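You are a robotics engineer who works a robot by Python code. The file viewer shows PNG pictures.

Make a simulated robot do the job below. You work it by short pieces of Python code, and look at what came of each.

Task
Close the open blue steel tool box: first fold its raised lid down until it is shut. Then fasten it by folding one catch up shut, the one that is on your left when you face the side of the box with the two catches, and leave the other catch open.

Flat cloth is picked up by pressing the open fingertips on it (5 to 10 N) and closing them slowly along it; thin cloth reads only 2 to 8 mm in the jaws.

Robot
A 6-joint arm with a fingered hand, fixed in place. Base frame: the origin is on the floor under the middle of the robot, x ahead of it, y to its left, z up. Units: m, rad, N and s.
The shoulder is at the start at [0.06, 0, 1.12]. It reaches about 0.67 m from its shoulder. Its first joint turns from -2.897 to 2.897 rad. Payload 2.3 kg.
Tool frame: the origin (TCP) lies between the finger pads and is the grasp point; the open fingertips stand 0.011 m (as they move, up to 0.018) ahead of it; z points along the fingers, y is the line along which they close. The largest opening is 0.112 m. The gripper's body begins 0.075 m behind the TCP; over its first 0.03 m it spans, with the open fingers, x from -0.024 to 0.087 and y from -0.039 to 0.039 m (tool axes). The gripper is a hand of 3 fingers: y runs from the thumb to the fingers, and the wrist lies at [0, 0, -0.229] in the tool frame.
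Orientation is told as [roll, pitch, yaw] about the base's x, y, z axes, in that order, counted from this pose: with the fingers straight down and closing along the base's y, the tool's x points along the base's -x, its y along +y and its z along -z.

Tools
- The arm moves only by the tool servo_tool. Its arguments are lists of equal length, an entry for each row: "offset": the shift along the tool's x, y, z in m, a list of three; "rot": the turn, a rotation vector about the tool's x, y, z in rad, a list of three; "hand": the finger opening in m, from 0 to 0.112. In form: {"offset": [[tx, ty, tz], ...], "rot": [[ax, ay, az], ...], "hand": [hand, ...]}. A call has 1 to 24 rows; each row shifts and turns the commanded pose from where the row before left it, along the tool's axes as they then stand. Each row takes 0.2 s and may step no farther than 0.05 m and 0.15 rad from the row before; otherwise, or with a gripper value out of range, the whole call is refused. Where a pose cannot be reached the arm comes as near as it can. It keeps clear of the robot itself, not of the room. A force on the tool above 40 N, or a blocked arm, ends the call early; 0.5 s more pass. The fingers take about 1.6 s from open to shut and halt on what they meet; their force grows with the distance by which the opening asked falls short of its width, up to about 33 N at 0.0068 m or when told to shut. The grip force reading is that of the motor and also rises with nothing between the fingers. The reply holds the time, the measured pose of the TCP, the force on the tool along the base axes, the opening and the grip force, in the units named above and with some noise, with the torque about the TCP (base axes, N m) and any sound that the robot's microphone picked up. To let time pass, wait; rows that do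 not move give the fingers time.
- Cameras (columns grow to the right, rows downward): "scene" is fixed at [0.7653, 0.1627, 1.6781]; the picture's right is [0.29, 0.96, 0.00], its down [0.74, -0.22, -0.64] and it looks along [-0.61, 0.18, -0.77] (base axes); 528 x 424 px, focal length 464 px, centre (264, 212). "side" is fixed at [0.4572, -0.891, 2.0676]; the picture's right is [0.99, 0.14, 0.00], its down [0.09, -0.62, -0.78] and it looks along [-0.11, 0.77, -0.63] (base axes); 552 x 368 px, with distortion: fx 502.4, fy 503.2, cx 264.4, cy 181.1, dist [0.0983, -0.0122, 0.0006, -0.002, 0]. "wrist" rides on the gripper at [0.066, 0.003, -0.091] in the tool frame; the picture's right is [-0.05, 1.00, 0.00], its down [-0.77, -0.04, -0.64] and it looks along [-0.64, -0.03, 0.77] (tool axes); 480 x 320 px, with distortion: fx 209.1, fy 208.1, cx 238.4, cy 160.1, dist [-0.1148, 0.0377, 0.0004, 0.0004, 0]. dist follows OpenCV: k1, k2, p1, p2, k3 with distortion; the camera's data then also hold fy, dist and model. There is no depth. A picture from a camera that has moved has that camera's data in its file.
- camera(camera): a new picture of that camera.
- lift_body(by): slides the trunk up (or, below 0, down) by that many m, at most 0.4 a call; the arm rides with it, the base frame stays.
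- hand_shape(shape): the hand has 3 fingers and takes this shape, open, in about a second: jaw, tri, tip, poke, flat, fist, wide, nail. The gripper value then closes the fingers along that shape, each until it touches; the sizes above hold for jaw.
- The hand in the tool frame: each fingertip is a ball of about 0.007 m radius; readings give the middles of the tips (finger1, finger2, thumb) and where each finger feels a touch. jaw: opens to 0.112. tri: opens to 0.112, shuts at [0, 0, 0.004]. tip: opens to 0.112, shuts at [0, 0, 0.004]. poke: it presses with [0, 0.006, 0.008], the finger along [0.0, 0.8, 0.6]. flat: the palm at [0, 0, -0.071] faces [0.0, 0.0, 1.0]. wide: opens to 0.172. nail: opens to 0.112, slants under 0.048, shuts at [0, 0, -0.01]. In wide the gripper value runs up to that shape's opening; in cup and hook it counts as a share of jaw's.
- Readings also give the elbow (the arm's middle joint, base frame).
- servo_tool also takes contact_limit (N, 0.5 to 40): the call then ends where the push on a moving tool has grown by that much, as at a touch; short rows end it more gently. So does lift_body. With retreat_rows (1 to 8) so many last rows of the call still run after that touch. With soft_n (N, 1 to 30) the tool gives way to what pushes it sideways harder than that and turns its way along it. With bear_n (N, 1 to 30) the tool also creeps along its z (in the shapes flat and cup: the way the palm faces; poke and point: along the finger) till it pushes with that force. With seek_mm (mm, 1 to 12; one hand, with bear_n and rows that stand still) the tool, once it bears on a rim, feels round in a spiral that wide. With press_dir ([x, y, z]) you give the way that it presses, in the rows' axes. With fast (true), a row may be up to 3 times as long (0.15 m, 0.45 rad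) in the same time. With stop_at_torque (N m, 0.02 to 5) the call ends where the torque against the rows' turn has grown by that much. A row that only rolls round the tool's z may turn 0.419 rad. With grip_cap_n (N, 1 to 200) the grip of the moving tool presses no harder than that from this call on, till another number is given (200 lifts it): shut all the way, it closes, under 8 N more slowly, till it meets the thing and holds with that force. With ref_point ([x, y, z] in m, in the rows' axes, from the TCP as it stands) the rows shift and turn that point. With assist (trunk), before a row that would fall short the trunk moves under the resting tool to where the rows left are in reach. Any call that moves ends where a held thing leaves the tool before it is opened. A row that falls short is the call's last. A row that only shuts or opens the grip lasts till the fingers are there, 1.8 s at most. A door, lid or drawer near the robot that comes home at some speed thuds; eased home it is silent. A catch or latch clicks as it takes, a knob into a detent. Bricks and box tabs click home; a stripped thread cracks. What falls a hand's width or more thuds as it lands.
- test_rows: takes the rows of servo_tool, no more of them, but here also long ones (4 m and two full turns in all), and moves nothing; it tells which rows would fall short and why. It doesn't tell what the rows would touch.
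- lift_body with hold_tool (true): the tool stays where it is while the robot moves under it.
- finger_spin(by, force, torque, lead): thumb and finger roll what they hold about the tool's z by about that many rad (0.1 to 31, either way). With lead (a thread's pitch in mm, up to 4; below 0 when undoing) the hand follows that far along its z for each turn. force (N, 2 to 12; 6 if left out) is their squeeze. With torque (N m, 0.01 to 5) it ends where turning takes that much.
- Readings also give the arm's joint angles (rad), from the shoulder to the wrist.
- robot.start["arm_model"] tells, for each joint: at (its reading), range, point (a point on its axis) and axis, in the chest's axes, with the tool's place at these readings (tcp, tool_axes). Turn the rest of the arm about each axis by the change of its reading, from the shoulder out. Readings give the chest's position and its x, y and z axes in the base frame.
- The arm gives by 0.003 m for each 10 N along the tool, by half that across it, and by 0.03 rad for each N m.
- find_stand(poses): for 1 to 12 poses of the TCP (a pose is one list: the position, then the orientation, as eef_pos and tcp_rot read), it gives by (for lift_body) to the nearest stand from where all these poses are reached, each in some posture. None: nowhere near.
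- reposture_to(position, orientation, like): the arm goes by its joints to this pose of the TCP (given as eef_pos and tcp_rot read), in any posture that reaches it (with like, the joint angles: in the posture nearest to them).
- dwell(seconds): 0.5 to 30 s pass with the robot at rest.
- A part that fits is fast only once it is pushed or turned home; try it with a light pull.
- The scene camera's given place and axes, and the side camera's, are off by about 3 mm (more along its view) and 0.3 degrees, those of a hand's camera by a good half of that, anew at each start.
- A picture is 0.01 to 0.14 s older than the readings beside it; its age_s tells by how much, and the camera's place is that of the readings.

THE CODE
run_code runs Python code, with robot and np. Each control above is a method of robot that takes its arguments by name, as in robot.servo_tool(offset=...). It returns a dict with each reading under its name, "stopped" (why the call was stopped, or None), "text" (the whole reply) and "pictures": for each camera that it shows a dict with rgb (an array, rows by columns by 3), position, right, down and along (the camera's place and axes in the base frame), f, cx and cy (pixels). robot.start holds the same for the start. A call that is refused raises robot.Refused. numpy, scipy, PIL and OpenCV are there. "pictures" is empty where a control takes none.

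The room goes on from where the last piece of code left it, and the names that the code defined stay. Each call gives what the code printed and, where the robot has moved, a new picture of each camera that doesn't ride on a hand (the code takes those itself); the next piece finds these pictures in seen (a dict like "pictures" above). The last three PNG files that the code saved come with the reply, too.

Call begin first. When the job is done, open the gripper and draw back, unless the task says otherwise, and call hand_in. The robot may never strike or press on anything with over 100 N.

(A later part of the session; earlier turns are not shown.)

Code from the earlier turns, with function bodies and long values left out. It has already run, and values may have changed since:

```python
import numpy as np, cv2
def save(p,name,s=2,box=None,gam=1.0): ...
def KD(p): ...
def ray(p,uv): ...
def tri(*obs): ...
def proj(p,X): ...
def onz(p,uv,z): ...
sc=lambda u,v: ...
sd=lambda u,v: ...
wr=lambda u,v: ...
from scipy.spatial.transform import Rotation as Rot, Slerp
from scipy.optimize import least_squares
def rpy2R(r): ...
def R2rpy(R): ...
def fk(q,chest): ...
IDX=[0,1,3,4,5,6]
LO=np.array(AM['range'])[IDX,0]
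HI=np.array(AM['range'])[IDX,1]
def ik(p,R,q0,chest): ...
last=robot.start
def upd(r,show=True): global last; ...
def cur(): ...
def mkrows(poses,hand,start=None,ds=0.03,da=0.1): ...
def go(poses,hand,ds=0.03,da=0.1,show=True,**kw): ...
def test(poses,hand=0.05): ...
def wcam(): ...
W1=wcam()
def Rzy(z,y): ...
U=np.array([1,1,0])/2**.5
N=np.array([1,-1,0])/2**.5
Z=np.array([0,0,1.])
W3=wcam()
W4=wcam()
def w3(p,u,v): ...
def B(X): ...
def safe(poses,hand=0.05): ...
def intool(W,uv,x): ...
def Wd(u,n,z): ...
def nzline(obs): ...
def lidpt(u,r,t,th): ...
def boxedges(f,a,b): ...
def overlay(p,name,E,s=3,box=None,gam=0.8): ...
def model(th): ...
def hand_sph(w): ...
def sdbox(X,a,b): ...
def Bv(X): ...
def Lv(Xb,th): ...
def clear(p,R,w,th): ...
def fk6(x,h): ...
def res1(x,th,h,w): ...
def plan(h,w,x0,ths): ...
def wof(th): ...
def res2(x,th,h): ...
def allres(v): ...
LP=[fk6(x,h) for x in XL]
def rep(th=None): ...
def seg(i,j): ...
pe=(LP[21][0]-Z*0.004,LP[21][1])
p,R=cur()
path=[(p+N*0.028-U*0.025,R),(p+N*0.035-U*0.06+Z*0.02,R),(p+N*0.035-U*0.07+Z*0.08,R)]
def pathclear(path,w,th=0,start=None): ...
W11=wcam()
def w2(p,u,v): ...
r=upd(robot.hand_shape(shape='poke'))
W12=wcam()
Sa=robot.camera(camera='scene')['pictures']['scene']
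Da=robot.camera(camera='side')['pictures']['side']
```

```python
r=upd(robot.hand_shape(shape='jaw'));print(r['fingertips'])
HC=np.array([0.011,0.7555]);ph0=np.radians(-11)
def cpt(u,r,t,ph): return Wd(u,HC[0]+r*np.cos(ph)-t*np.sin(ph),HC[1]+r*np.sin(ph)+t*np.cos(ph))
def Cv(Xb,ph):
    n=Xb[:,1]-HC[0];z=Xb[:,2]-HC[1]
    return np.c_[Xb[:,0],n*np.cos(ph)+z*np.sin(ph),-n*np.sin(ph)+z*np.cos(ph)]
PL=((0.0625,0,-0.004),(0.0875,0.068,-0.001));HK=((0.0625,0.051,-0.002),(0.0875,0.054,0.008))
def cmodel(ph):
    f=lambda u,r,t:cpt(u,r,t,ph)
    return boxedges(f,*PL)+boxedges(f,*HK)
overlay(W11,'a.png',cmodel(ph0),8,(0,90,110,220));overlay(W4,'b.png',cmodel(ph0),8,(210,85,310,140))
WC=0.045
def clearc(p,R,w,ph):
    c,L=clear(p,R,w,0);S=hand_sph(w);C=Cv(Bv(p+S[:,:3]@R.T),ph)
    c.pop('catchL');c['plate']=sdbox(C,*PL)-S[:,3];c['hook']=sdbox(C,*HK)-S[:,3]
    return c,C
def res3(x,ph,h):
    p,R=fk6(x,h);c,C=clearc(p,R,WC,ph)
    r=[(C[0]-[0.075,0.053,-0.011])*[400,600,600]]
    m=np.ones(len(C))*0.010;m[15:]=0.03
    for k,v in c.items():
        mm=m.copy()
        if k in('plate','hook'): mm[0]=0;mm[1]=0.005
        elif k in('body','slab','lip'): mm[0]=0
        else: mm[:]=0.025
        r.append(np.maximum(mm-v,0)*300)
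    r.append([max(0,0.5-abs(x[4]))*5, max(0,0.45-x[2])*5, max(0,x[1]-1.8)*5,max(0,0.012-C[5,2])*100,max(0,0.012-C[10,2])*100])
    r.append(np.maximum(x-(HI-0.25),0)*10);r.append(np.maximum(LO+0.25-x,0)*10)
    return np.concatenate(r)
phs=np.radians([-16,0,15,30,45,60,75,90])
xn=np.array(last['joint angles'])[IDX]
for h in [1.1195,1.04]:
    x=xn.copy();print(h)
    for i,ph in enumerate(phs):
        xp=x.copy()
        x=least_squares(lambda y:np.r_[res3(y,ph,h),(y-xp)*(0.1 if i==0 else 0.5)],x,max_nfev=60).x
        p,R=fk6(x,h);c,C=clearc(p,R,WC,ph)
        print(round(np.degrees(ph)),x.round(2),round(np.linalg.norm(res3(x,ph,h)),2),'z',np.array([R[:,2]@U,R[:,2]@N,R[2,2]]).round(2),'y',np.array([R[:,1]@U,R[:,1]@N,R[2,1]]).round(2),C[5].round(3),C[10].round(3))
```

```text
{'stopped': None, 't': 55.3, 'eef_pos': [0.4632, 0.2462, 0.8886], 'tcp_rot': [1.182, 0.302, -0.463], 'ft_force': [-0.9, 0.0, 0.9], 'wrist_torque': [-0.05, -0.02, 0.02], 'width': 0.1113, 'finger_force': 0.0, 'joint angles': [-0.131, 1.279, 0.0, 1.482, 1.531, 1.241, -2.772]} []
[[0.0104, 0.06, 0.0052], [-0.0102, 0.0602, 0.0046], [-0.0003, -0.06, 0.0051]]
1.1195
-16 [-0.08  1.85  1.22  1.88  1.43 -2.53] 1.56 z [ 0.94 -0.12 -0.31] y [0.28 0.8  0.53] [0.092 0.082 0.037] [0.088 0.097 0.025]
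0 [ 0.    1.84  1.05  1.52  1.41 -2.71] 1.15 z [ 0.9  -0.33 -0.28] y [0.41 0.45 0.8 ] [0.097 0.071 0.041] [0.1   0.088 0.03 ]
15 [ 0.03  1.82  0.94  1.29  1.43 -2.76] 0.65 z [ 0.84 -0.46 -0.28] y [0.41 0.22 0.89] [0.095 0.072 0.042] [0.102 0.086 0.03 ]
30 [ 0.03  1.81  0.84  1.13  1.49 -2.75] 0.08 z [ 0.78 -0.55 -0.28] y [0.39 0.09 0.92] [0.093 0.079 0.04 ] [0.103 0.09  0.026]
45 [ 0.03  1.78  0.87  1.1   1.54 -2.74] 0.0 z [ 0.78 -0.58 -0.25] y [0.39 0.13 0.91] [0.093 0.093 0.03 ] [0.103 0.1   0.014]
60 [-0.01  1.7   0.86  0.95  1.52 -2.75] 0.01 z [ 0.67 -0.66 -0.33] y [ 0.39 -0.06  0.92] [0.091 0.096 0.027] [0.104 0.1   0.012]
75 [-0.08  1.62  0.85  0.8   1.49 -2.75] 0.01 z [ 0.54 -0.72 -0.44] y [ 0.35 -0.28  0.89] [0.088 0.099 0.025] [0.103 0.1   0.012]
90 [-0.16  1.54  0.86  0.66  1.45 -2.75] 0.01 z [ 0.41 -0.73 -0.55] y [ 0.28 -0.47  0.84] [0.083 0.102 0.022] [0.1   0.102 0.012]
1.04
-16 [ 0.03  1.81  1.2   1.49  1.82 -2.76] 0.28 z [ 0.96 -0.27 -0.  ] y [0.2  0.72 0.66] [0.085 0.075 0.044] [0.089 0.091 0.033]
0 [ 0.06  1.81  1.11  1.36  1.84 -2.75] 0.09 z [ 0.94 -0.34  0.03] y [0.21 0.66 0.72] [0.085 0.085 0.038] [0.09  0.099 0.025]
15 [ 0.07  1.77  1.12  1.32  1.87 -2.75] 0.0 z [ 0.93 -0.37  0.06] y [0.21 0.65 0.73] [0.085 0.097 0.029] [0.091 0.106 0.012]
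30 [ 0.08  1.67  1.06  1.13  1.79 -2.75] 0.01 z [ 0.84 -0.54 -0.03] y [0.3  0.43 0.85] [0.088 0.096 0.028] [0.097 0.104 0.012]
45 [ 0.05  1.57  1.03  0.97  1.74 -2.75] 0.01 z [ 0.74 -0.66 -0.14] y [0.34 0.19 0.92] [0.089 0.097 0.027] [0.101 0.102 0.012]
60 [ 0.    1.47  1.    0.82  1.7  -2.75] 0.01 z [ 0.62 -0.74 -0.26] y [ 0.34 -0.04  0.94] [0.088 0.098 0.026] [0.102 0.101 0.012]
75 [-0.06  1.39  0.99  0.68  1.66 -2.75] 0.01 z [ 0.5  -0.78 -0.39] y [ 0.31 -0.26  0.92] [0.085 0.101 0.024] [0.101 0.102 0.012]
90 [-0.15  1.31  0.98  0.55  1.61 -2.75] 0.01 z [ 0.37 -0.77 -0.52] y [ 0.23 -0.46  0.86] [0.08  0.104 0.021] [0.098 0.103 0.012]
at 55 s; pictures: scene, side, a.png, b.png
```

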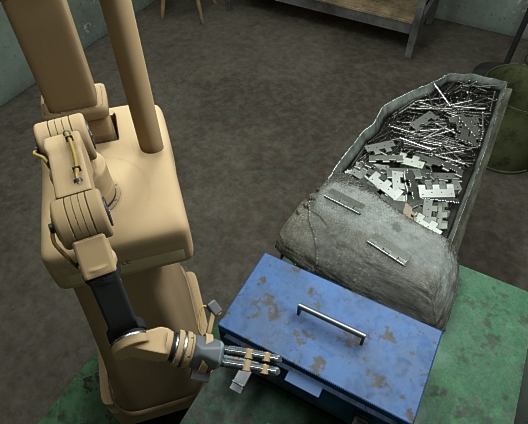

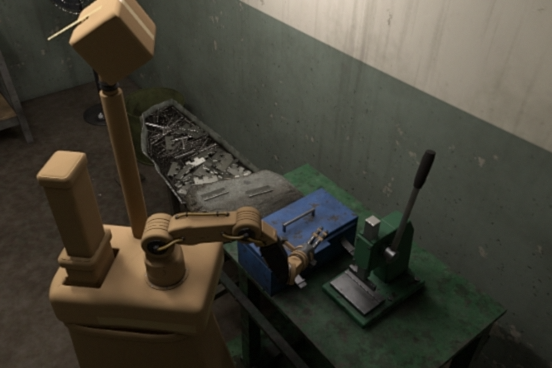

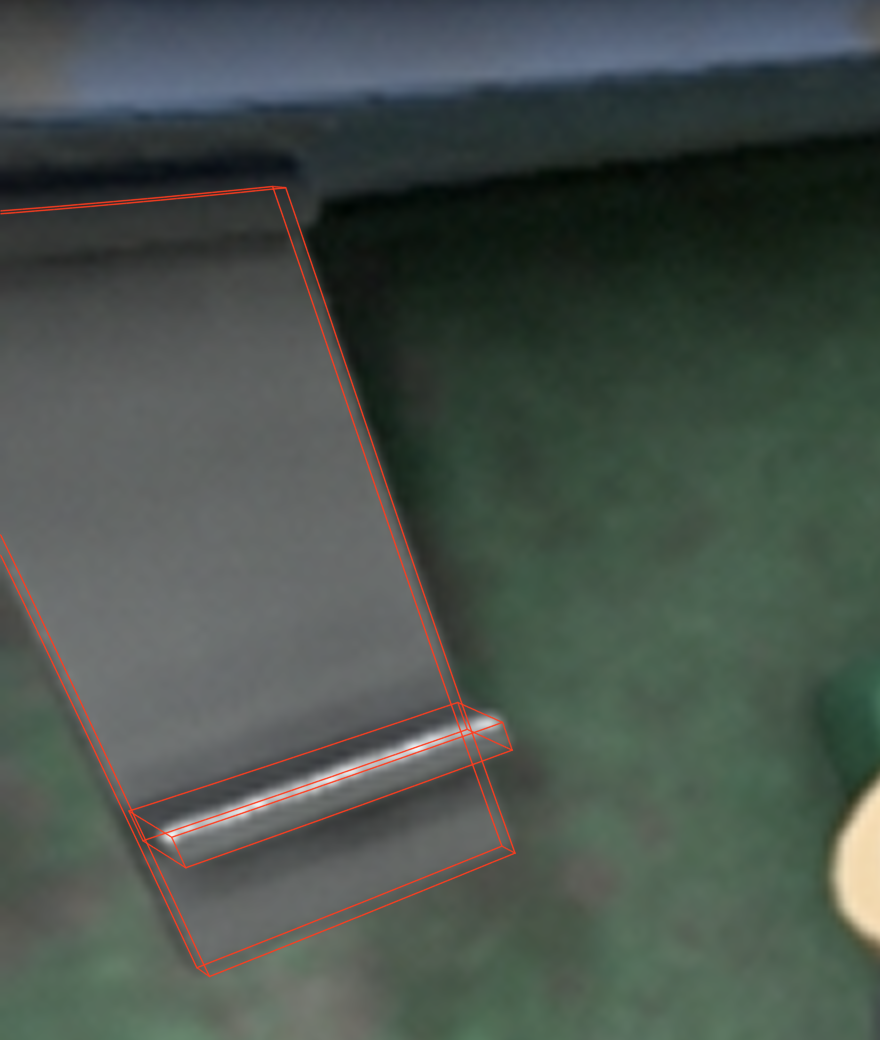

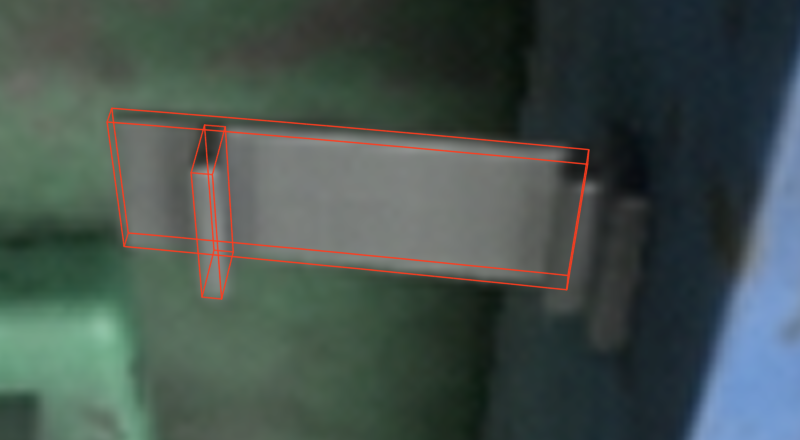

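```python
def res4(x,ph,h):
    p,R=fk6(x,h)
    return np.r_[res3(x,ph,h),max(0,R[2,2]+0.55)*2]
rng=np.random.default_rng(0)
for h in [1.06,1.0]:
    sols=[]
    for k in range(14):
        x0=np.array([-0.3,1.4,0.9,rng.uniform(-1.5,1.5),rng.choice([-1,1,1])*1.0,rng.uniform(-2.7,2.7)])
        p,R=fk6(x0,h)
        tp=cpt(0.075,0.053,0.005,phs[0])
        x0=least_squares(lambda y:np.r_[(fk6(y,h)[0]-tp)*20,(y-x0)*0.1],x0).x
        x=least_squares(lambda y:np.r_[res4(y,phs[0],h),(y-x0)*0.05],x0,max_nfev=80).x
        e=np.linalg.norm(res4(x,phs[0],h));sols.append((e,x))
    sols.sort(key=lambda a:a[0]);print(h)
    for e,x in sols[:8]:
        p,R=fk6(x,h);print(round(e,2),x.round(2),'z',np.array([R[:,2]@U,R[:,2]@N,R[2,2]]).round(2),'y',np.array([R[:,1]@U,R[:,1]@N,R[2,1]]).round(2))
```

```text
1.06
1.03 [ 0.02  1.8   1.21 -0.6  -1.7   1.29] z [ 0.95 -0.29 -0.09] y [0.25 0.55 0.8 ]
1.03 [ 0.02  1.8   1.21 -0.59 -1.7   1.29] z [ 0.95 -0.29 -0.09] y [0.24 0.56 0.79]
1.03 [ 0.02  1.8   1.2  -0.6  -1.7   1.29] z [ 0.95 -0.29 -0.09] y [0.25 0.55 0.8 ]
1.03 [ 0.02  1.8   1.2  -0.6  -1.7   1.28] z [ 0.95 -0.29 -0.09] y [0.25 0.55 0.8 ]
1.03 [ 0.02  1.8   1.2  -0.6  -1.7   1.28] z [ 0.95 -0.29 -0.09] y [0.25 0.55 0.8 ]
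3.41 [-0.44  1.56  0.48 -0.35  1.31  0.85] z [ 0.   -0.02 -1.  ] y [-0.    1.   -0.02]
3.41 [-0.44  1.56  0.48 -0.35  1.31  0.85] z [ 0.   -0.02 -1.  ] y [-0.    1.   -0.02]
3.41 [-0.44  1.56  0.48 -0.35  1.3   0.85] z [ 0.   -0.02 -1.  ] y [-0.    1.   -0.02]
1.0
1.03 [ 0.02  1.51  1.56 -0.57 -1.74  1.24] z [ 0.95 -0.29 -0.09] y [0.24 0.55 0.8 ]
1.03 [ 0.02  1.51  1.56 -0.57 -1.74  1.24] z [ 0.95 -0.29 -0.09] y [0.25 0.55 0.8 ]
1.03 [ 0.02  1.51  1.55 -0.57 -1.74  1.24] z [ 0.95 -0.29 -0.09] y [0.25 0.55 0.8 ]
1.03 [ 0.02  1.51  1.55 -0.58 -1.74  1.24] z [ 0.95 -0.3  -0.09] y [0.25 0.55 0.8 ]
1.03 [ 0.02  1.51  1.56 -0.56 -1.74  1.25] z [ 0.95 -0.29 -0.09] y [0.24 0.56 0.79]
1.09 [ 0.01  1.52  1.56  1.54  1.73 -2.76] z [ 0.96 -0.26 -0.1 ] y [0.26 0.72 0.64]
3.41 [-0.44  1.31  0.72 -0.35  1.32  0.85] z [ 0.   -0.02 -1.  ] y [-0.    1.   -0.02]
3.41 [-0.44  1.3   0.72 -0.35  1.32  0.85] z [ 0.   -0.02 -1.  ] y [-0.    1.   -0.02]
at 55 s; pictures: none, as the robot has not moved
```

```python
WC=0.036
def res5(x,ph,h):
    p,R=fk6(x,h);c,C=clearc(p,R,WC,ph)
    rr=np.interp(np.degrees(ph),[0,60],[0.058,0.054])
    r=[(C[0]-[0.074,rr,-0.011])*[500,700,700]]
    m=np.ones(len(C))*0.009;m[15:]=0.028
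    for k,v in c.items():
        mm=m.copy()
        if k in('plate','hook'): mm[0]=0;mm[1]=0.001;mm[2:4]=0.004
        elif k in('body','slab','lip'): mm[0]=0
        else: mm[:]=0.025
        r.append(np.maximum(mm-v,0)*300)
    r.append([max(0,0.5-abs(x[4]))*5, max(0,0.5-x[2])*5, max(0,x[1]-1.7)*5,max(0,R[2,2]+0.4)*2])
    r.append(np.maximum(x-(HI-0.25),0)*10);r.append(np.maximum(LO+0.25-x,0)*10)
    return np.concatenate(r)
phd=np.array([-20,-10,0,10,20,30,40,50,60,70,80,90]);phs=np.radians(phd);h2=1.04
x=np.array([0.0,1.7,1.1,1.3,1.5,-2.7]);X0=[]
for i,ph in enumerate(phs):
    xp=x.copy();x=least_squares(lambda y:np.r_[res5(y,ph,h2),(y-xp)*(0.1 if i==0 else 0.5)],x,max_nfev=60).x;X0.append(x)
def allres(v):
    X=v.reshape(-1,6)
    return np.concatenate([res5(X[i],phs[i],h2) for i in range(len(phs))]+[(np.diff(X,axis=0)*1.5).ravel(),(np.diff(X,2,axis=0)*4).ravel()])
XC=least_squares(allres,np.ravel(X0),max_nfev=20).x.reshape(-1,6)
CP=[fk6(x,h2) for x in XC]
for ph,x,(p,R) in zip(phs,XC,CP):
    c,C=clearc(p,R,WC,ph)
    print(round(np.degrees(ph)),x.round(2),'z',np.array([R[:,2]@U,R[:,2]@N,R[2,2]]).round(2),'y',np.array([R[:,1]@U,R[:,1]@N,R[2,1]]).round(2),C[0].round(3),C[5].round(3),'min',round(min(v[15:].min() for v in c.values()),3),round(min(v[1:5].min() for v in c.values()),3),round(min(v[5:15].min() for v in c.values()),3))
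print('rail',B(tri(w3(W1,115,12),w3(W3,128,97))[0]), B(tri(w3(W1,80,12),w3(W3,85,105))[0]))
```

```text
-20 [-0.02  1.47  1.47  1.55  1.3  -2.58] z [ 0.86 -0.34 -0.38] y [0.51 0.51 0.7 ] [ 0.074  0.058 -0.011] [0.099 0.06  0.033] min 0.028 0.001 0.022
-10 [-0.01  1.43  1.49  1.52  1.29 -2.58] z [ 0.85 -0.35 -0.39] y [0.52 0.48 0.71] [ 0.074  0.058 -0.011] [0.099 0.067 0.032] min 0.033 0.001 0.023
0 [-0.01  1.39  1.51  1.5   1.28 -2.58] z [ 0.85 -0.36 -0.39] y [0.52 0.46 0.72] [ 0.074  0.058 -0.011] [0.099 0.073 0.031] min 0.038 0.001 0.025
10 [-0.    1.35  1.54  1.48  1.28 -2.58] z [ 0.84 -0.37 -0.39] y [0.53 0.43 0.73] [ 0.074  0.057 -0.011] [0.099 0.078 0.028] min 0.042 0.001 0.025
20 [-0.01  1.31  1.56  1.45  1.27 -2.57] z [ 0.84 -0.38 -0.4 ] y [0.54 0.41 0.74] [ 0.074  0.057 -0.011] [0.1   0.083 0.025] min 0.046 0.002 0.025
30 [-0.01  1.27  1.58  1.43  1.27 -2.57] z [ 0.83 -0.4  -0.4 ] y [0.54 0.39 0.75] [ 0.074  0.056 -0.011] [0.1   0.087 0.02 ] min 0.051 0.002 0.024
40 [-0.02  1.24  1.6   1.41  1.27 -2.56] z [ 0.82 -0.41 -0.4 ] y [0.55 0.37 0.75] [ 0.074  0.055 -0.011] [0.1   0.09  0.015] min 0.054 0.002 0.023
50 [-0.03  1.21  1.62  1.39  1.28 -2.56] z [ 0.81 -0.43 -0.4 ] y [0.56 0.35 0.76] [ 0.074  0.055 -0.011] [0.1   0.093 0.01 ] min 0.055 0.003 0.023
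60 [-0.04  1.18  1.64  1.37  1.28 -2.56] z [ 0.8  -0.45 -0.4 ] y [0.56 0.33 0.76] [ 0.074  0.054 -0.011] [0.1   0.095 0.004] min 0.056 0.003 0.023
70 [-0.05  1.16  1.66  1.36  1.28 -2.55] z [ 0.79 -0.47 -0.4 ] y [0.57 0.31 0.76] [ 0.074  0.054 -0.011] [ 0.1    0.097 -0.003] min 0.058 0.004 0.025
80 [-0.07  1.14  1.67  1.34  1.29 -2.55] z [ 0.77 -0.5  -0.4 ] y [0.58 0.29 0.76] [ 0.074  0.054 -0.011] [ 0.1    0.098 -0.01 ] min 0.059 0.004 0.026
90 [-0.09  1.13  1.68  1.33  1.29 -2.55] z [ 0.76 -0.52 -0.4 ] y [0.59 0.28 0.76] [ 0.074  0.054 -0.011] [ 0.101  0.097 -0.017] min 0.053 0.004 0.027
rail [-0.0389  0.4841  0.4908] [-0.0388  0.4708  0.5449]
at 55 s; pictures: none, as the robot has not moved
```

```python
pA=(CP[0][0]+N*0.03-U*0.015+Z*0.13,CP[0][1]);pB=(CP[0][0]+N*0.03-U*0.015,CP[0][1])
go([cur()],WC)
pathclear([pA,pB,CP[0]],WC)
print(ik(*pA,last['joint angles'],np.array([0,0.002,1.1195])),ik(*pA,last['joint angles'],np.array([0,0.002,1.04])))
if safe([pA]):
    go([pA],WC,ds=0.02,da=0.06)
    r=upd(robot.lift_body(by=-0.08,hold_tool=True,contact_limit=10));print(r['chest position'])
    print(safe([pA,pB]+CP))
```

```text
{'stopped': None, 't': 57.4, 'eef_pos': [0.4632, 0.2462, 0.8886], 'tcp_rot': [1.182, 0.302, -0.463], 'ft_force': [-0.5, -1.1, -0.3], 'wrist_torque': [0.02, 0.0, -0.02], 'width': 0.0365, 'finger_force': 0.0, 'joint angles': [-0.131, 1.279, 0.0, 1.482, 1.531, 1.241, -2.772]} []
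{}
{'catchL': 0.005}
{'body': 0.035, 'slab': 0.029, 'lip': 0.028, 'catchL': -0.002}
(array([ 0.0823,  1.2795,  0.    ,  1.5896,  1.4064,  1.3081, -2.4991]), np.float64(4.194265762117696e-11)) (array([ 0.0819,  0.9674,  0.    ,  1.7844,  1.3564,  1.2831, -2.3608]), np.float64(8.885401955925863e-14))
{'stopped': None, 't': 59.4, 'eef_pos': [0.456, 0.1706, 0.8748], 'tcp_rot': [1.076, 0.657, -0.72], 'ft_force': [-0.3, 0.2, 0.1], 'wrist_torque': [0.0, 0.0, -0.01], 'width': 0.0373, 'finger_force': 0.1, 'joint angles': [0.084, 1.283, 0.0, 1.587, 1.401, 1.314, -2.503]} []
{'stopped': None, 't': 64.8, 'eef_pos': [0.4565, 0.1701, 0.8753], 'tcp_rot': [1.075, 0.653, -0.72], 'ft_force': [0.6, 1.2, 0.0], 'wrist_torque': [0.0, 0.03, -0.01], 'width': 0.0373, 'finger_force': 0.0, 'joint angles': [0.086, 0.974, 0.0, 1.777, 1.349, 1.29, -2.365]} []
[-0.0005, 0.0017, 1.0417]
True
at 65 s; pictures: scene, side
```

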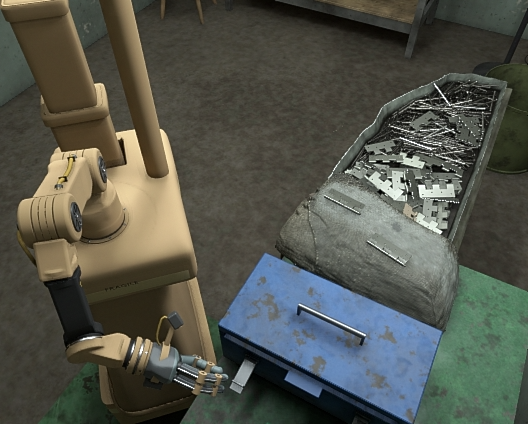

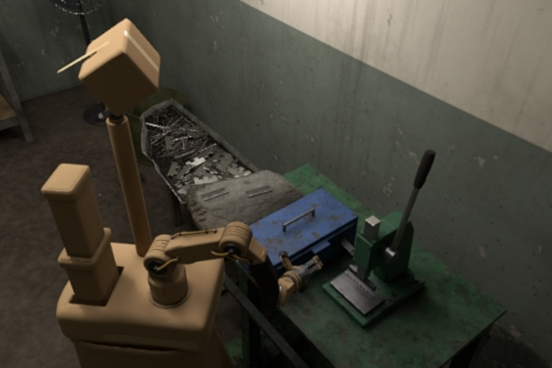

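```python
pA2=(CP[0][0]+N*0.04-U*0.015+Z*0.07,CP[0][1]);pB=(CP[0][0]+N*0.04-U*0.015,CP[0][1])
pathclear([pA2,pB],WC)
if safe([pA2,pB,CP[0]]):
    r=go([pA2,pB],WC,ds=0.01,contact_limit=4)
    W13=wcam();overlay(W13,'a.png',cmodel(ph0)+model(0),3)
    rep()
```

```text
{'catchL': 0.03}
{'catchL': 0.015}
{'stopped': None, 't': 70.5, 'eef_pos': [0.4611, 0.1608, 0.7448], 'tcp_rot': [1.074, 0.661, -0.723], 'ft_force': [0.0, -0.4, 0.4], 'wrist_torque': [0.02, 0.04, -0.02], 'width': 0.0373, 'finger_force': 0.2, 'joint angles': [0.108, 1.515, 0.0, 1.333, 1.37, 1.316, -2.475]} []
tips [[0.0809 0.1193 0.7662]
 [0.0828 0.1346 0.7545]
 [0.0549 0.1018 0.7257]]
at 70 s; pictures: scene, side, a.png
```

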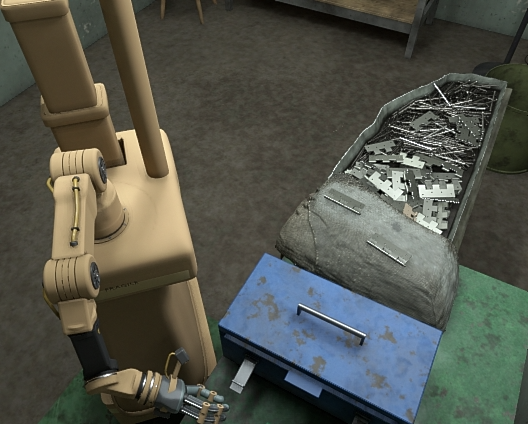

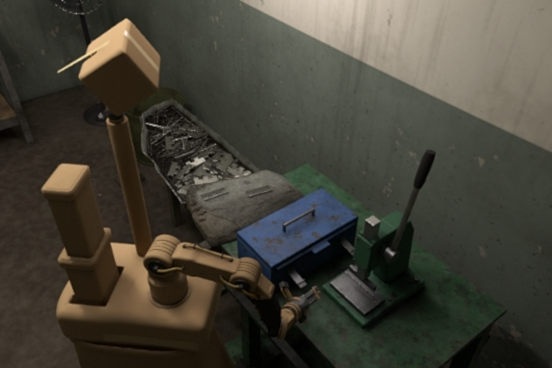

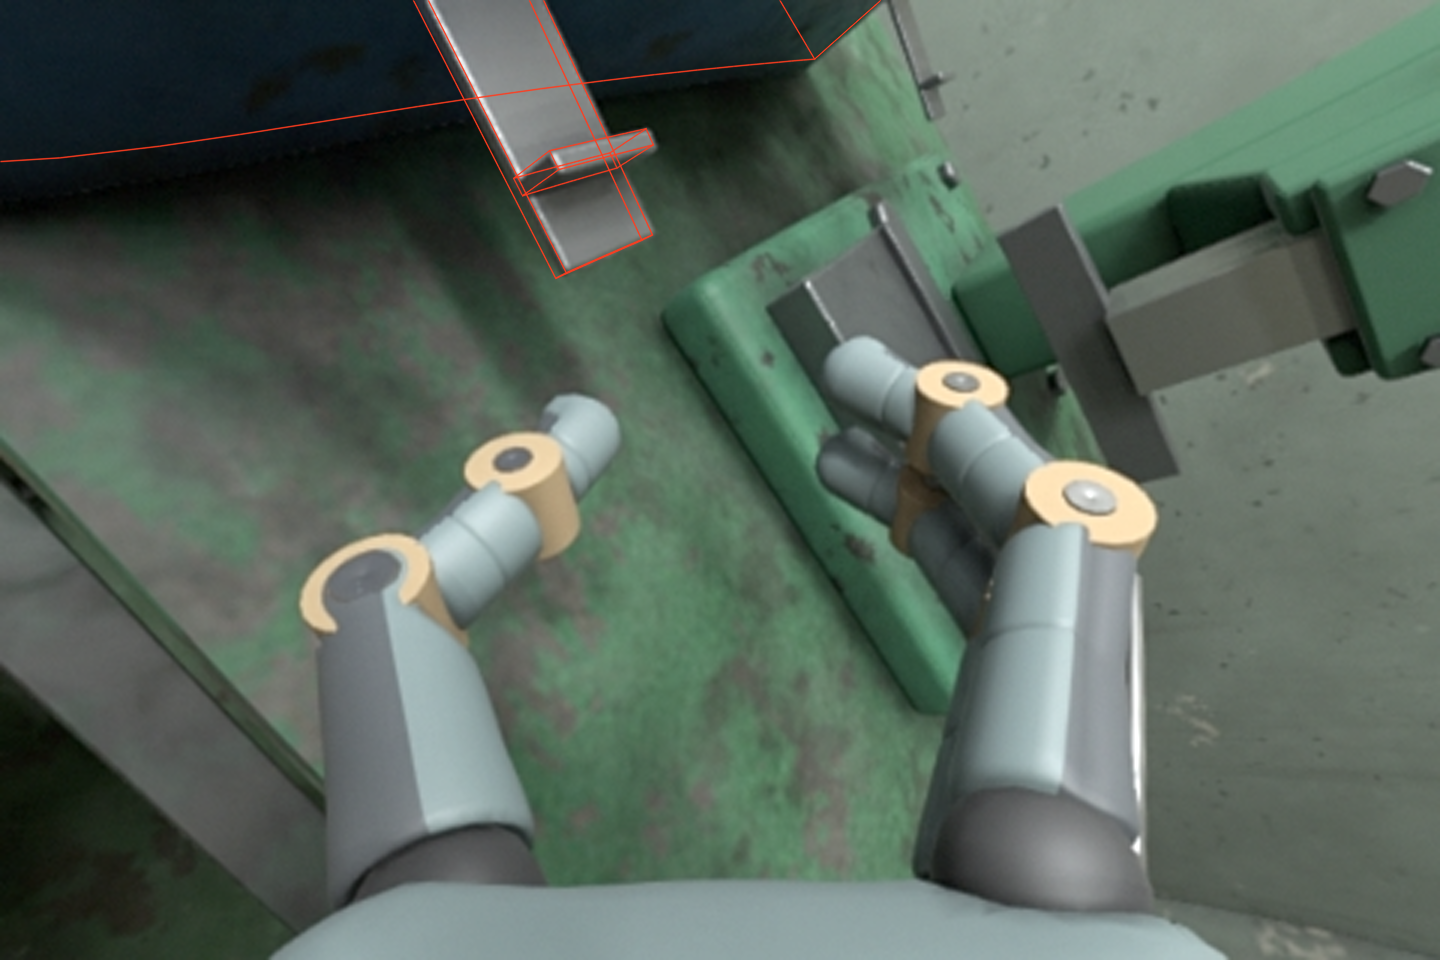

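```python
def repc(ph):
    p,R=cur();T=Bv(p+np.array(last['fingertips'])@R.T);print('thumb',T[2],'catch frame',Cv(T,ph)[2])
r=go([CP[0]],WC,ds=0.008,contact_limit=4);repc(phs[0])
if not r['stopped']:
    r=go(CP[1:7],WC,ds=0.005,contact_limit=5)
    r=upd(robot.dwell(seconds=0.6));print([l for l in r['text'].split('\n') if 'mean' in l or 'touch' in l]);repc(phs[6])
W14=wcam();overlay(W14,'a.png',cmodel(phs[6]),3)
```

```text
{'stopped': None, 't': 72.6, 'eef_pos': [0.4465, 0.2032, 0.7429], 'tcp_rot': [1.072, 0.659, -0.725], 'ft_force': [-0.3, 0.3, 0.8], 'wrist_torque': [0.01, 0.04, 0.0], 'width': 0.0373, 'finger_force': 0.1, 'joint angles': [-0.023, 1.489, 0.0, 1.45, 1.548, 1.306, -2.578]} []
thumb [0.0746 0.0615 0.7238] catch frame [ 0.0746  0.0583 -0.0125]
{'stopped': None, 't': 76.6, 'eef_pos': [0.443, 0.2041, 0.8039], 'tcp_rot': [1.075, 0.547, -0.594], 'ft_force': [0.3, 0.1, -1.1], 'wrist_torque': [-0.03, 0.01, 0.03], 'width': 0.037, 'finger_force': 0.0, 'joint angles': [-0.017, 1.234, 0.0, 1.607, 1.414, 1.265, -2.562]} ['touch: [-, -, [0.0065, -0.0243, 0.0029]]']
{'stopped': None, 't': 77.2, 'eef_pos': [0.4427, 0.204, 0.8036], 'tcp_rot': [1.076, 0.55, -0.595], 'ft_force': [0.6, 0.3, -0.4], 'wrist_torque': [0.02, -0.02, -0.02], 'width': 0.0371, 'finger_force': 0.0, 'joint angles': [-0.017, 1.234, 0.0, 1.609, 1.415, 1.265, -2.564]} []
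['mean force: [-0.03, -0.09, -0.25]']
thumb [0.0713 0.0618 0.783 ] catch frame [ 0.0713  0.0566 -0.0116]
at 77 s; pictures: scene, side, a.png
```

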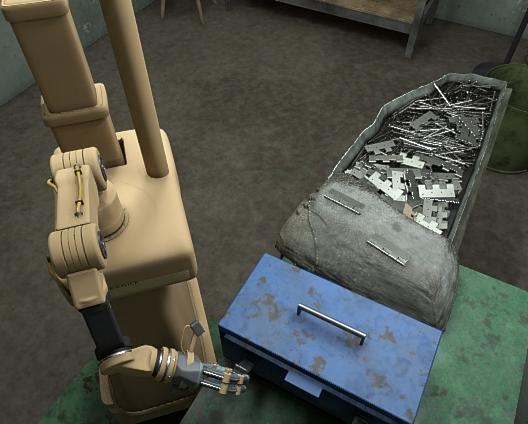

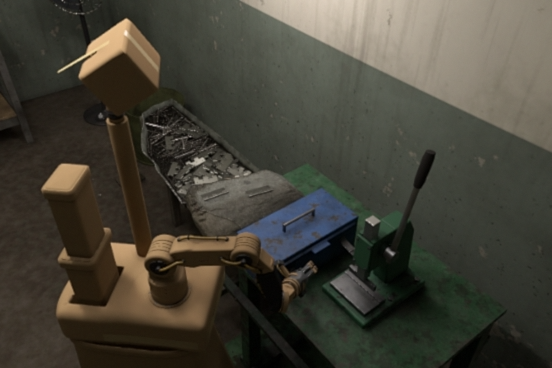

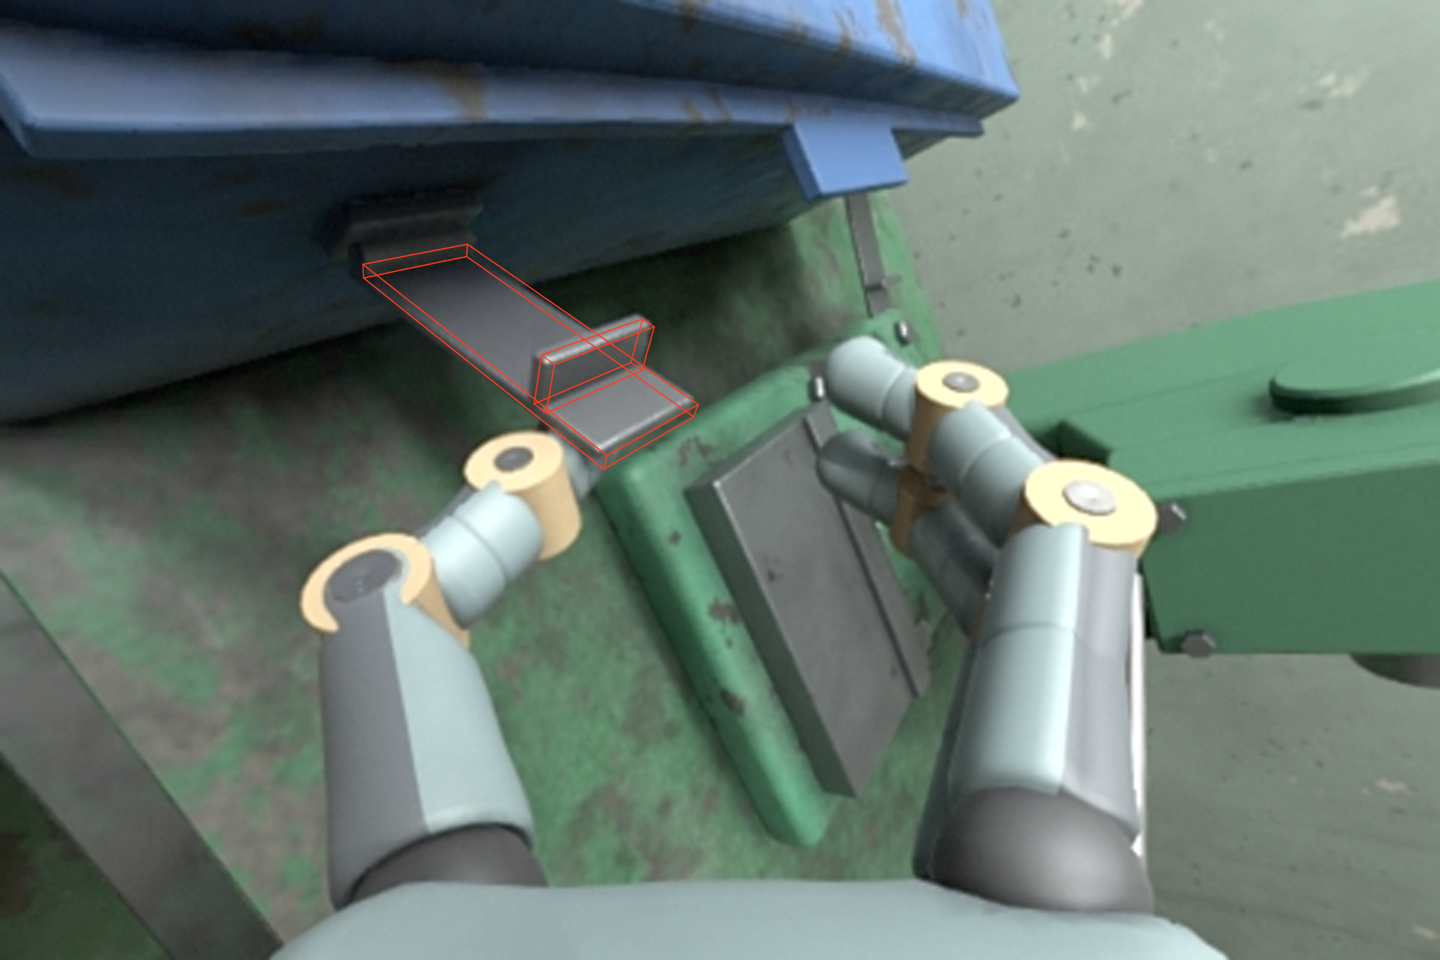

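```python
r=go(CP[7:11],WC,ds=0.004,contact_limit=5);print(r['text'])
r=upd(robot.dwell(seconds=0.6));print([l for l in r['text'].split('\n') if 'mean' in l or 'touch' in l]);repc(phs[10])
W15=wcam();overlay(W15,'a.png',cmodel(phs[10]),3);save(W15,'b.png',7,(110,70,270,200),0.7)
```

```text
{'stopped': None, 't': 80.1, 'eef_pos': [0.4218, 0.229, 0.828], 'tcp_rot': [1.094, 0.544, -0.476], 'ft_force': [0.4, -0.1, 0.3], 'wrist_torque': [-0.02, -0.03, -0.01], 'width': 0.0371, 'finger_force': 0.1, 'joint angles': [-0.072, 1.154, 0.0, 1.656, 1.342, 1.295, -2.548]} ['heard: click']
t: 80.1
eef_pos: [0.4218, 0.229, 0.828]
tcp_rot: [1.094, 0.544, -0.476]
ft_force: [0.4, -0.1, 0.3]
wrist_torque: [-0.02, -0.03, -0.01]
width: 0.0371
finger_force: 0.1
shape: jaw
fingertips: [[0.0094, 0.0246, 0.0037], [-0.01, 0.0252, 0.0044], [-0.0004, -0.0257, 0.0027]]
joint angles: [-0.072, 1.154, 0.0, 1.656, 1.342, 1.295, -2.548]
elbow: [0.2808, 0.016, 1.1036]
joints allow a turn about the tool's z of: [5.411, -0.349]
trunk travel left (down, up): [-0.395, 0.195]
chest position: [-0.0004, 0.002, 1.0417]
chest axes: [[1.0, 0.0, 0.0001], [0.0, 1.0, -0.0014], [-0.0001, 0.0014, 1.0]]
heard: click
{'stopped': None, 't': 80.7, 'eef_pos': [0.4219, 0.2289, 0.828], 'tcp_rot': [1.094, 0.544, -0.476], 'ft_force': [0.2, 0.5, 0.2], 'wrist_torque': [0.01, -0.01, -0.01], 'width': 0.0371, 'finger_force': 0.2, 'joint angles': [-0.07, 1.155, 0.0, 1.656, 1.342, 1.297, -2.548]} []
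['mean force: [-0.14, 0.1, 0.08]']
thumb [0.0735 0.0309 0.8072] catch frame [ 0.0735  0.0544 -0.0106]
at 81 s; pictures: scene, side, a.png, b.png
```

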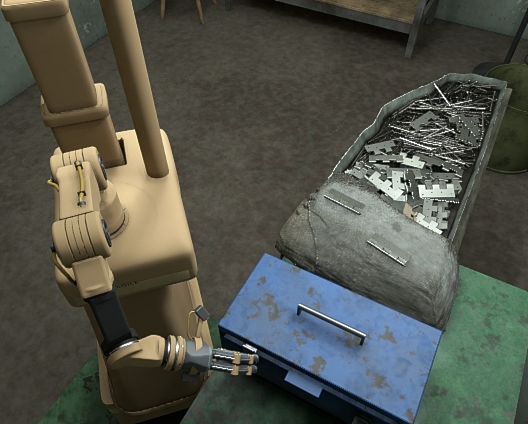

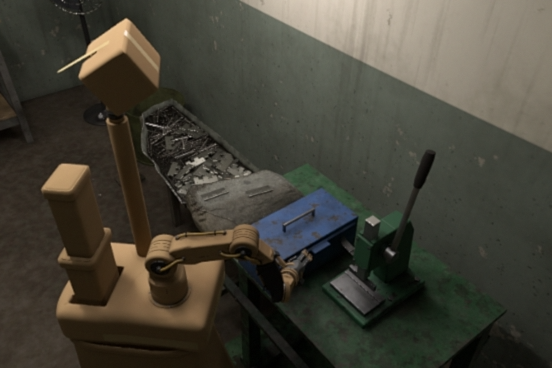

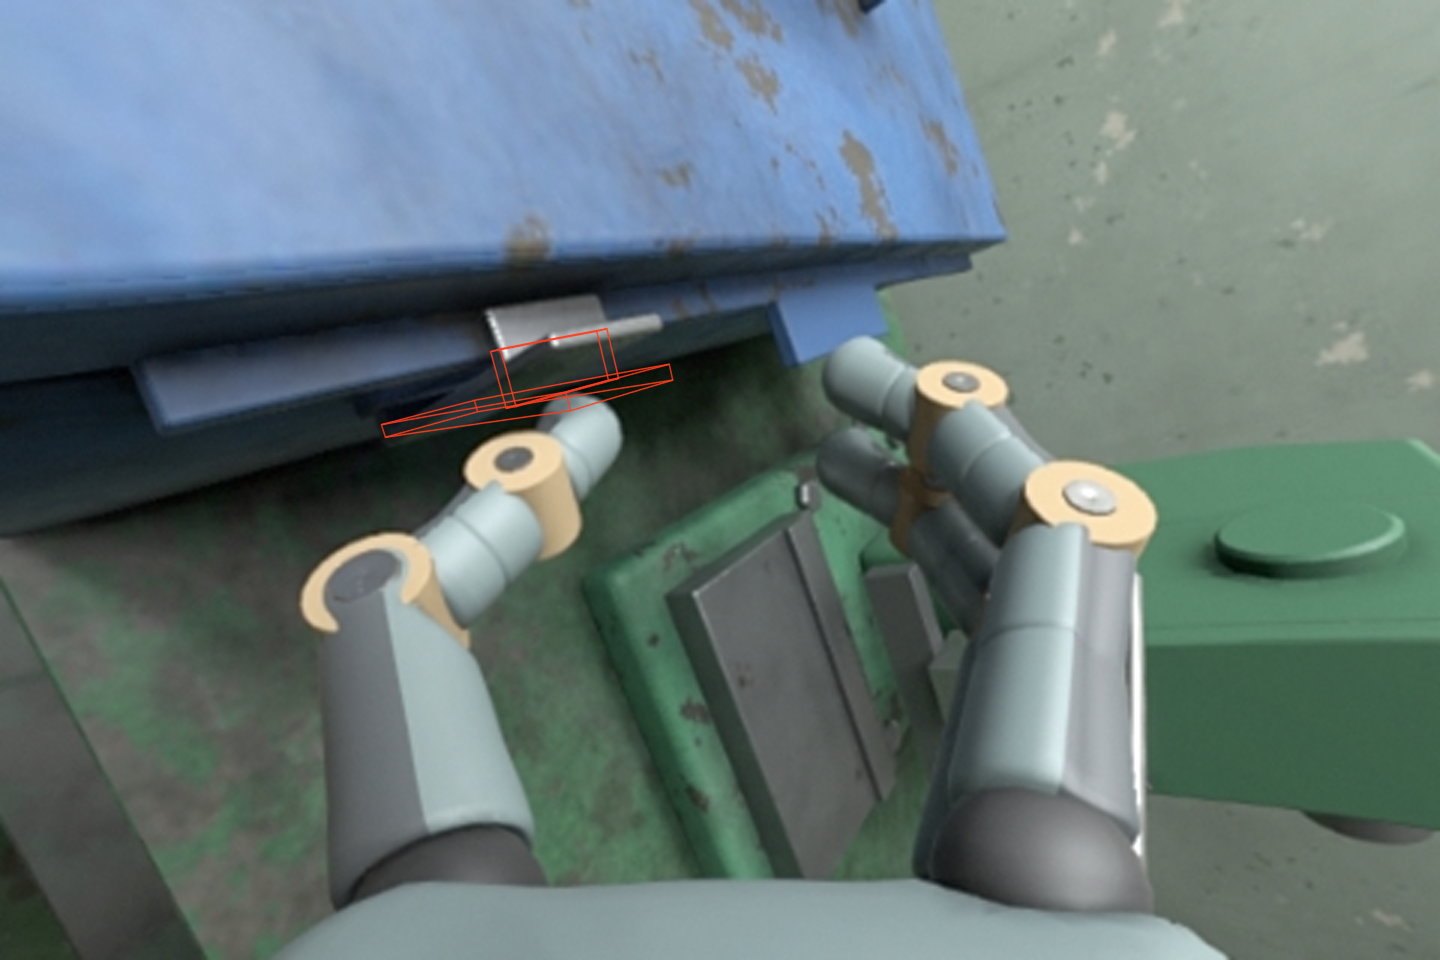

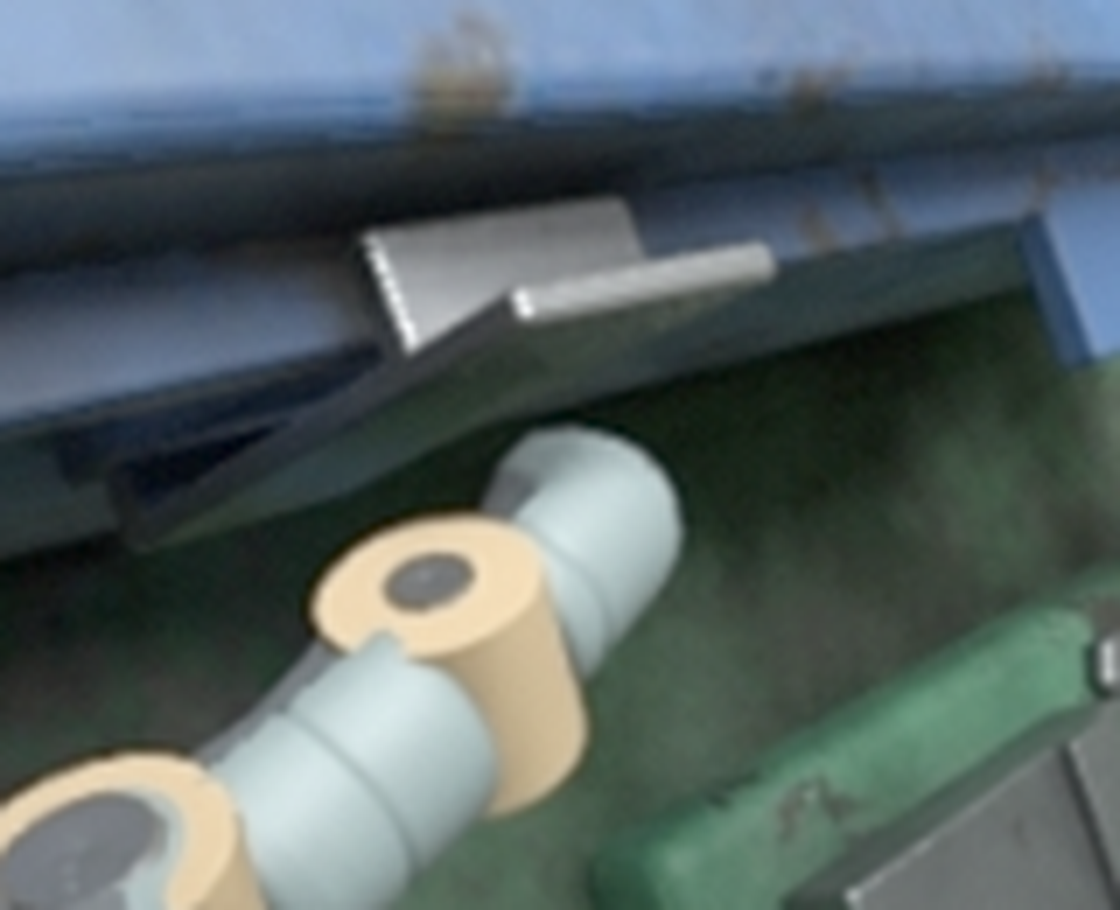

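```python
r=go([(CP[11][0]-N*0.004,CP[11][1])],WC,ds=0.001,contact_limit=2.5);print(r['text']);repc(np.pi/2)
W16=wcam();overlay(W16,'a.png',cmodel(np.pi/2),7,(110,70,270,200),0.7)
p,R=cur()
r=go([(p+N*0.02,R)],WC,ds=0.007)
W17=wcam();overlay(W17,'b.png',cmodel(np.pi/2),7,(110,40,270,170),0.7)
```

```text
{'stopped': "stopped in row 8: the force on the tool changed by as much as was asked; the commanded pose now lies on the row's line, as far along as the tool got", 't': 82.9, 'eef_pos': [0.4179, 0.2323, 0.8282], 'tcp_rot': [1.091, 0.541, -0.469], 'ft_force': [1.0, -0.3, 0.9], 'wrist_torque': [0.01, -0.04, 0.0], 'width': 0.0367, 'finger_force': 0.1, 'joint angles': [-0.08, 1.143, 0.0, 1.679, 1.351, 1.293, -2.564]} ['touch: [-, -, [0.0054, -0.0285, 0.0119]]']
t: 82.9
eef_pos: [0.4179, 0.2323, 0.8282]
tcp_rot: [1.091, 0.541, -0.469]
ft_force: [1.0, -0.3, 0.9]
wrist_torque: [0.01, -0.04, 0.0]
width: 0.0367
finger_force: 0.1
shape: jaw
fingertips: [[0.0094, 0.0246, 0.0037], [-0.01, 0.0252, 0.0044], [0.0003, -0.0254, 0.0029]]
touch: [-, -, [0.0054, -0.0285, 0.0119]]
joint angles: [-0.08, 1.143, 0.0, 1.679, 1.351, 1.293, -2.564]
elbow: [0.2788, 0.0173, 1.1078]
joints allow a turn about the tool's z of: [5.585, -0.349]
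trunk travel left (down, up): [-0.397, 0.193]
chest position: [-0.0003, 0.0018, 1.0417]
chest axes: [[1.0, 0.0, 0.0], [0.0, 1.0, -0.0013], [0.0, 0.0013, 1.0]]
stopped in row 8: the force on the tool changed by as much as was asked; the commanded pose now lies on the row's line, as far along as the tool got
thumb [0.0731 0.0253 0.8079] catch frame [ 0.0731  0.0524 -0.0143]
{'stopped': None, 't': 83.7, 'eef_pos': [0.4307, 0.2179, 0.8262], 'tcp_rot': [1.09, 0.541, -0.459], 'ft_force': [0.1, -0.3, 0.3], 'wrist_torque': [0.01, -0.01, -0.01], 'width': 0.0376, 'finger_force': 0.0, 'joint angles': [-0.033, 1.178, 0.0, 1.574, 1.255, 1.309, -2.489]} []
at 84 s; pictures: scene, side, a.png, b.png
```

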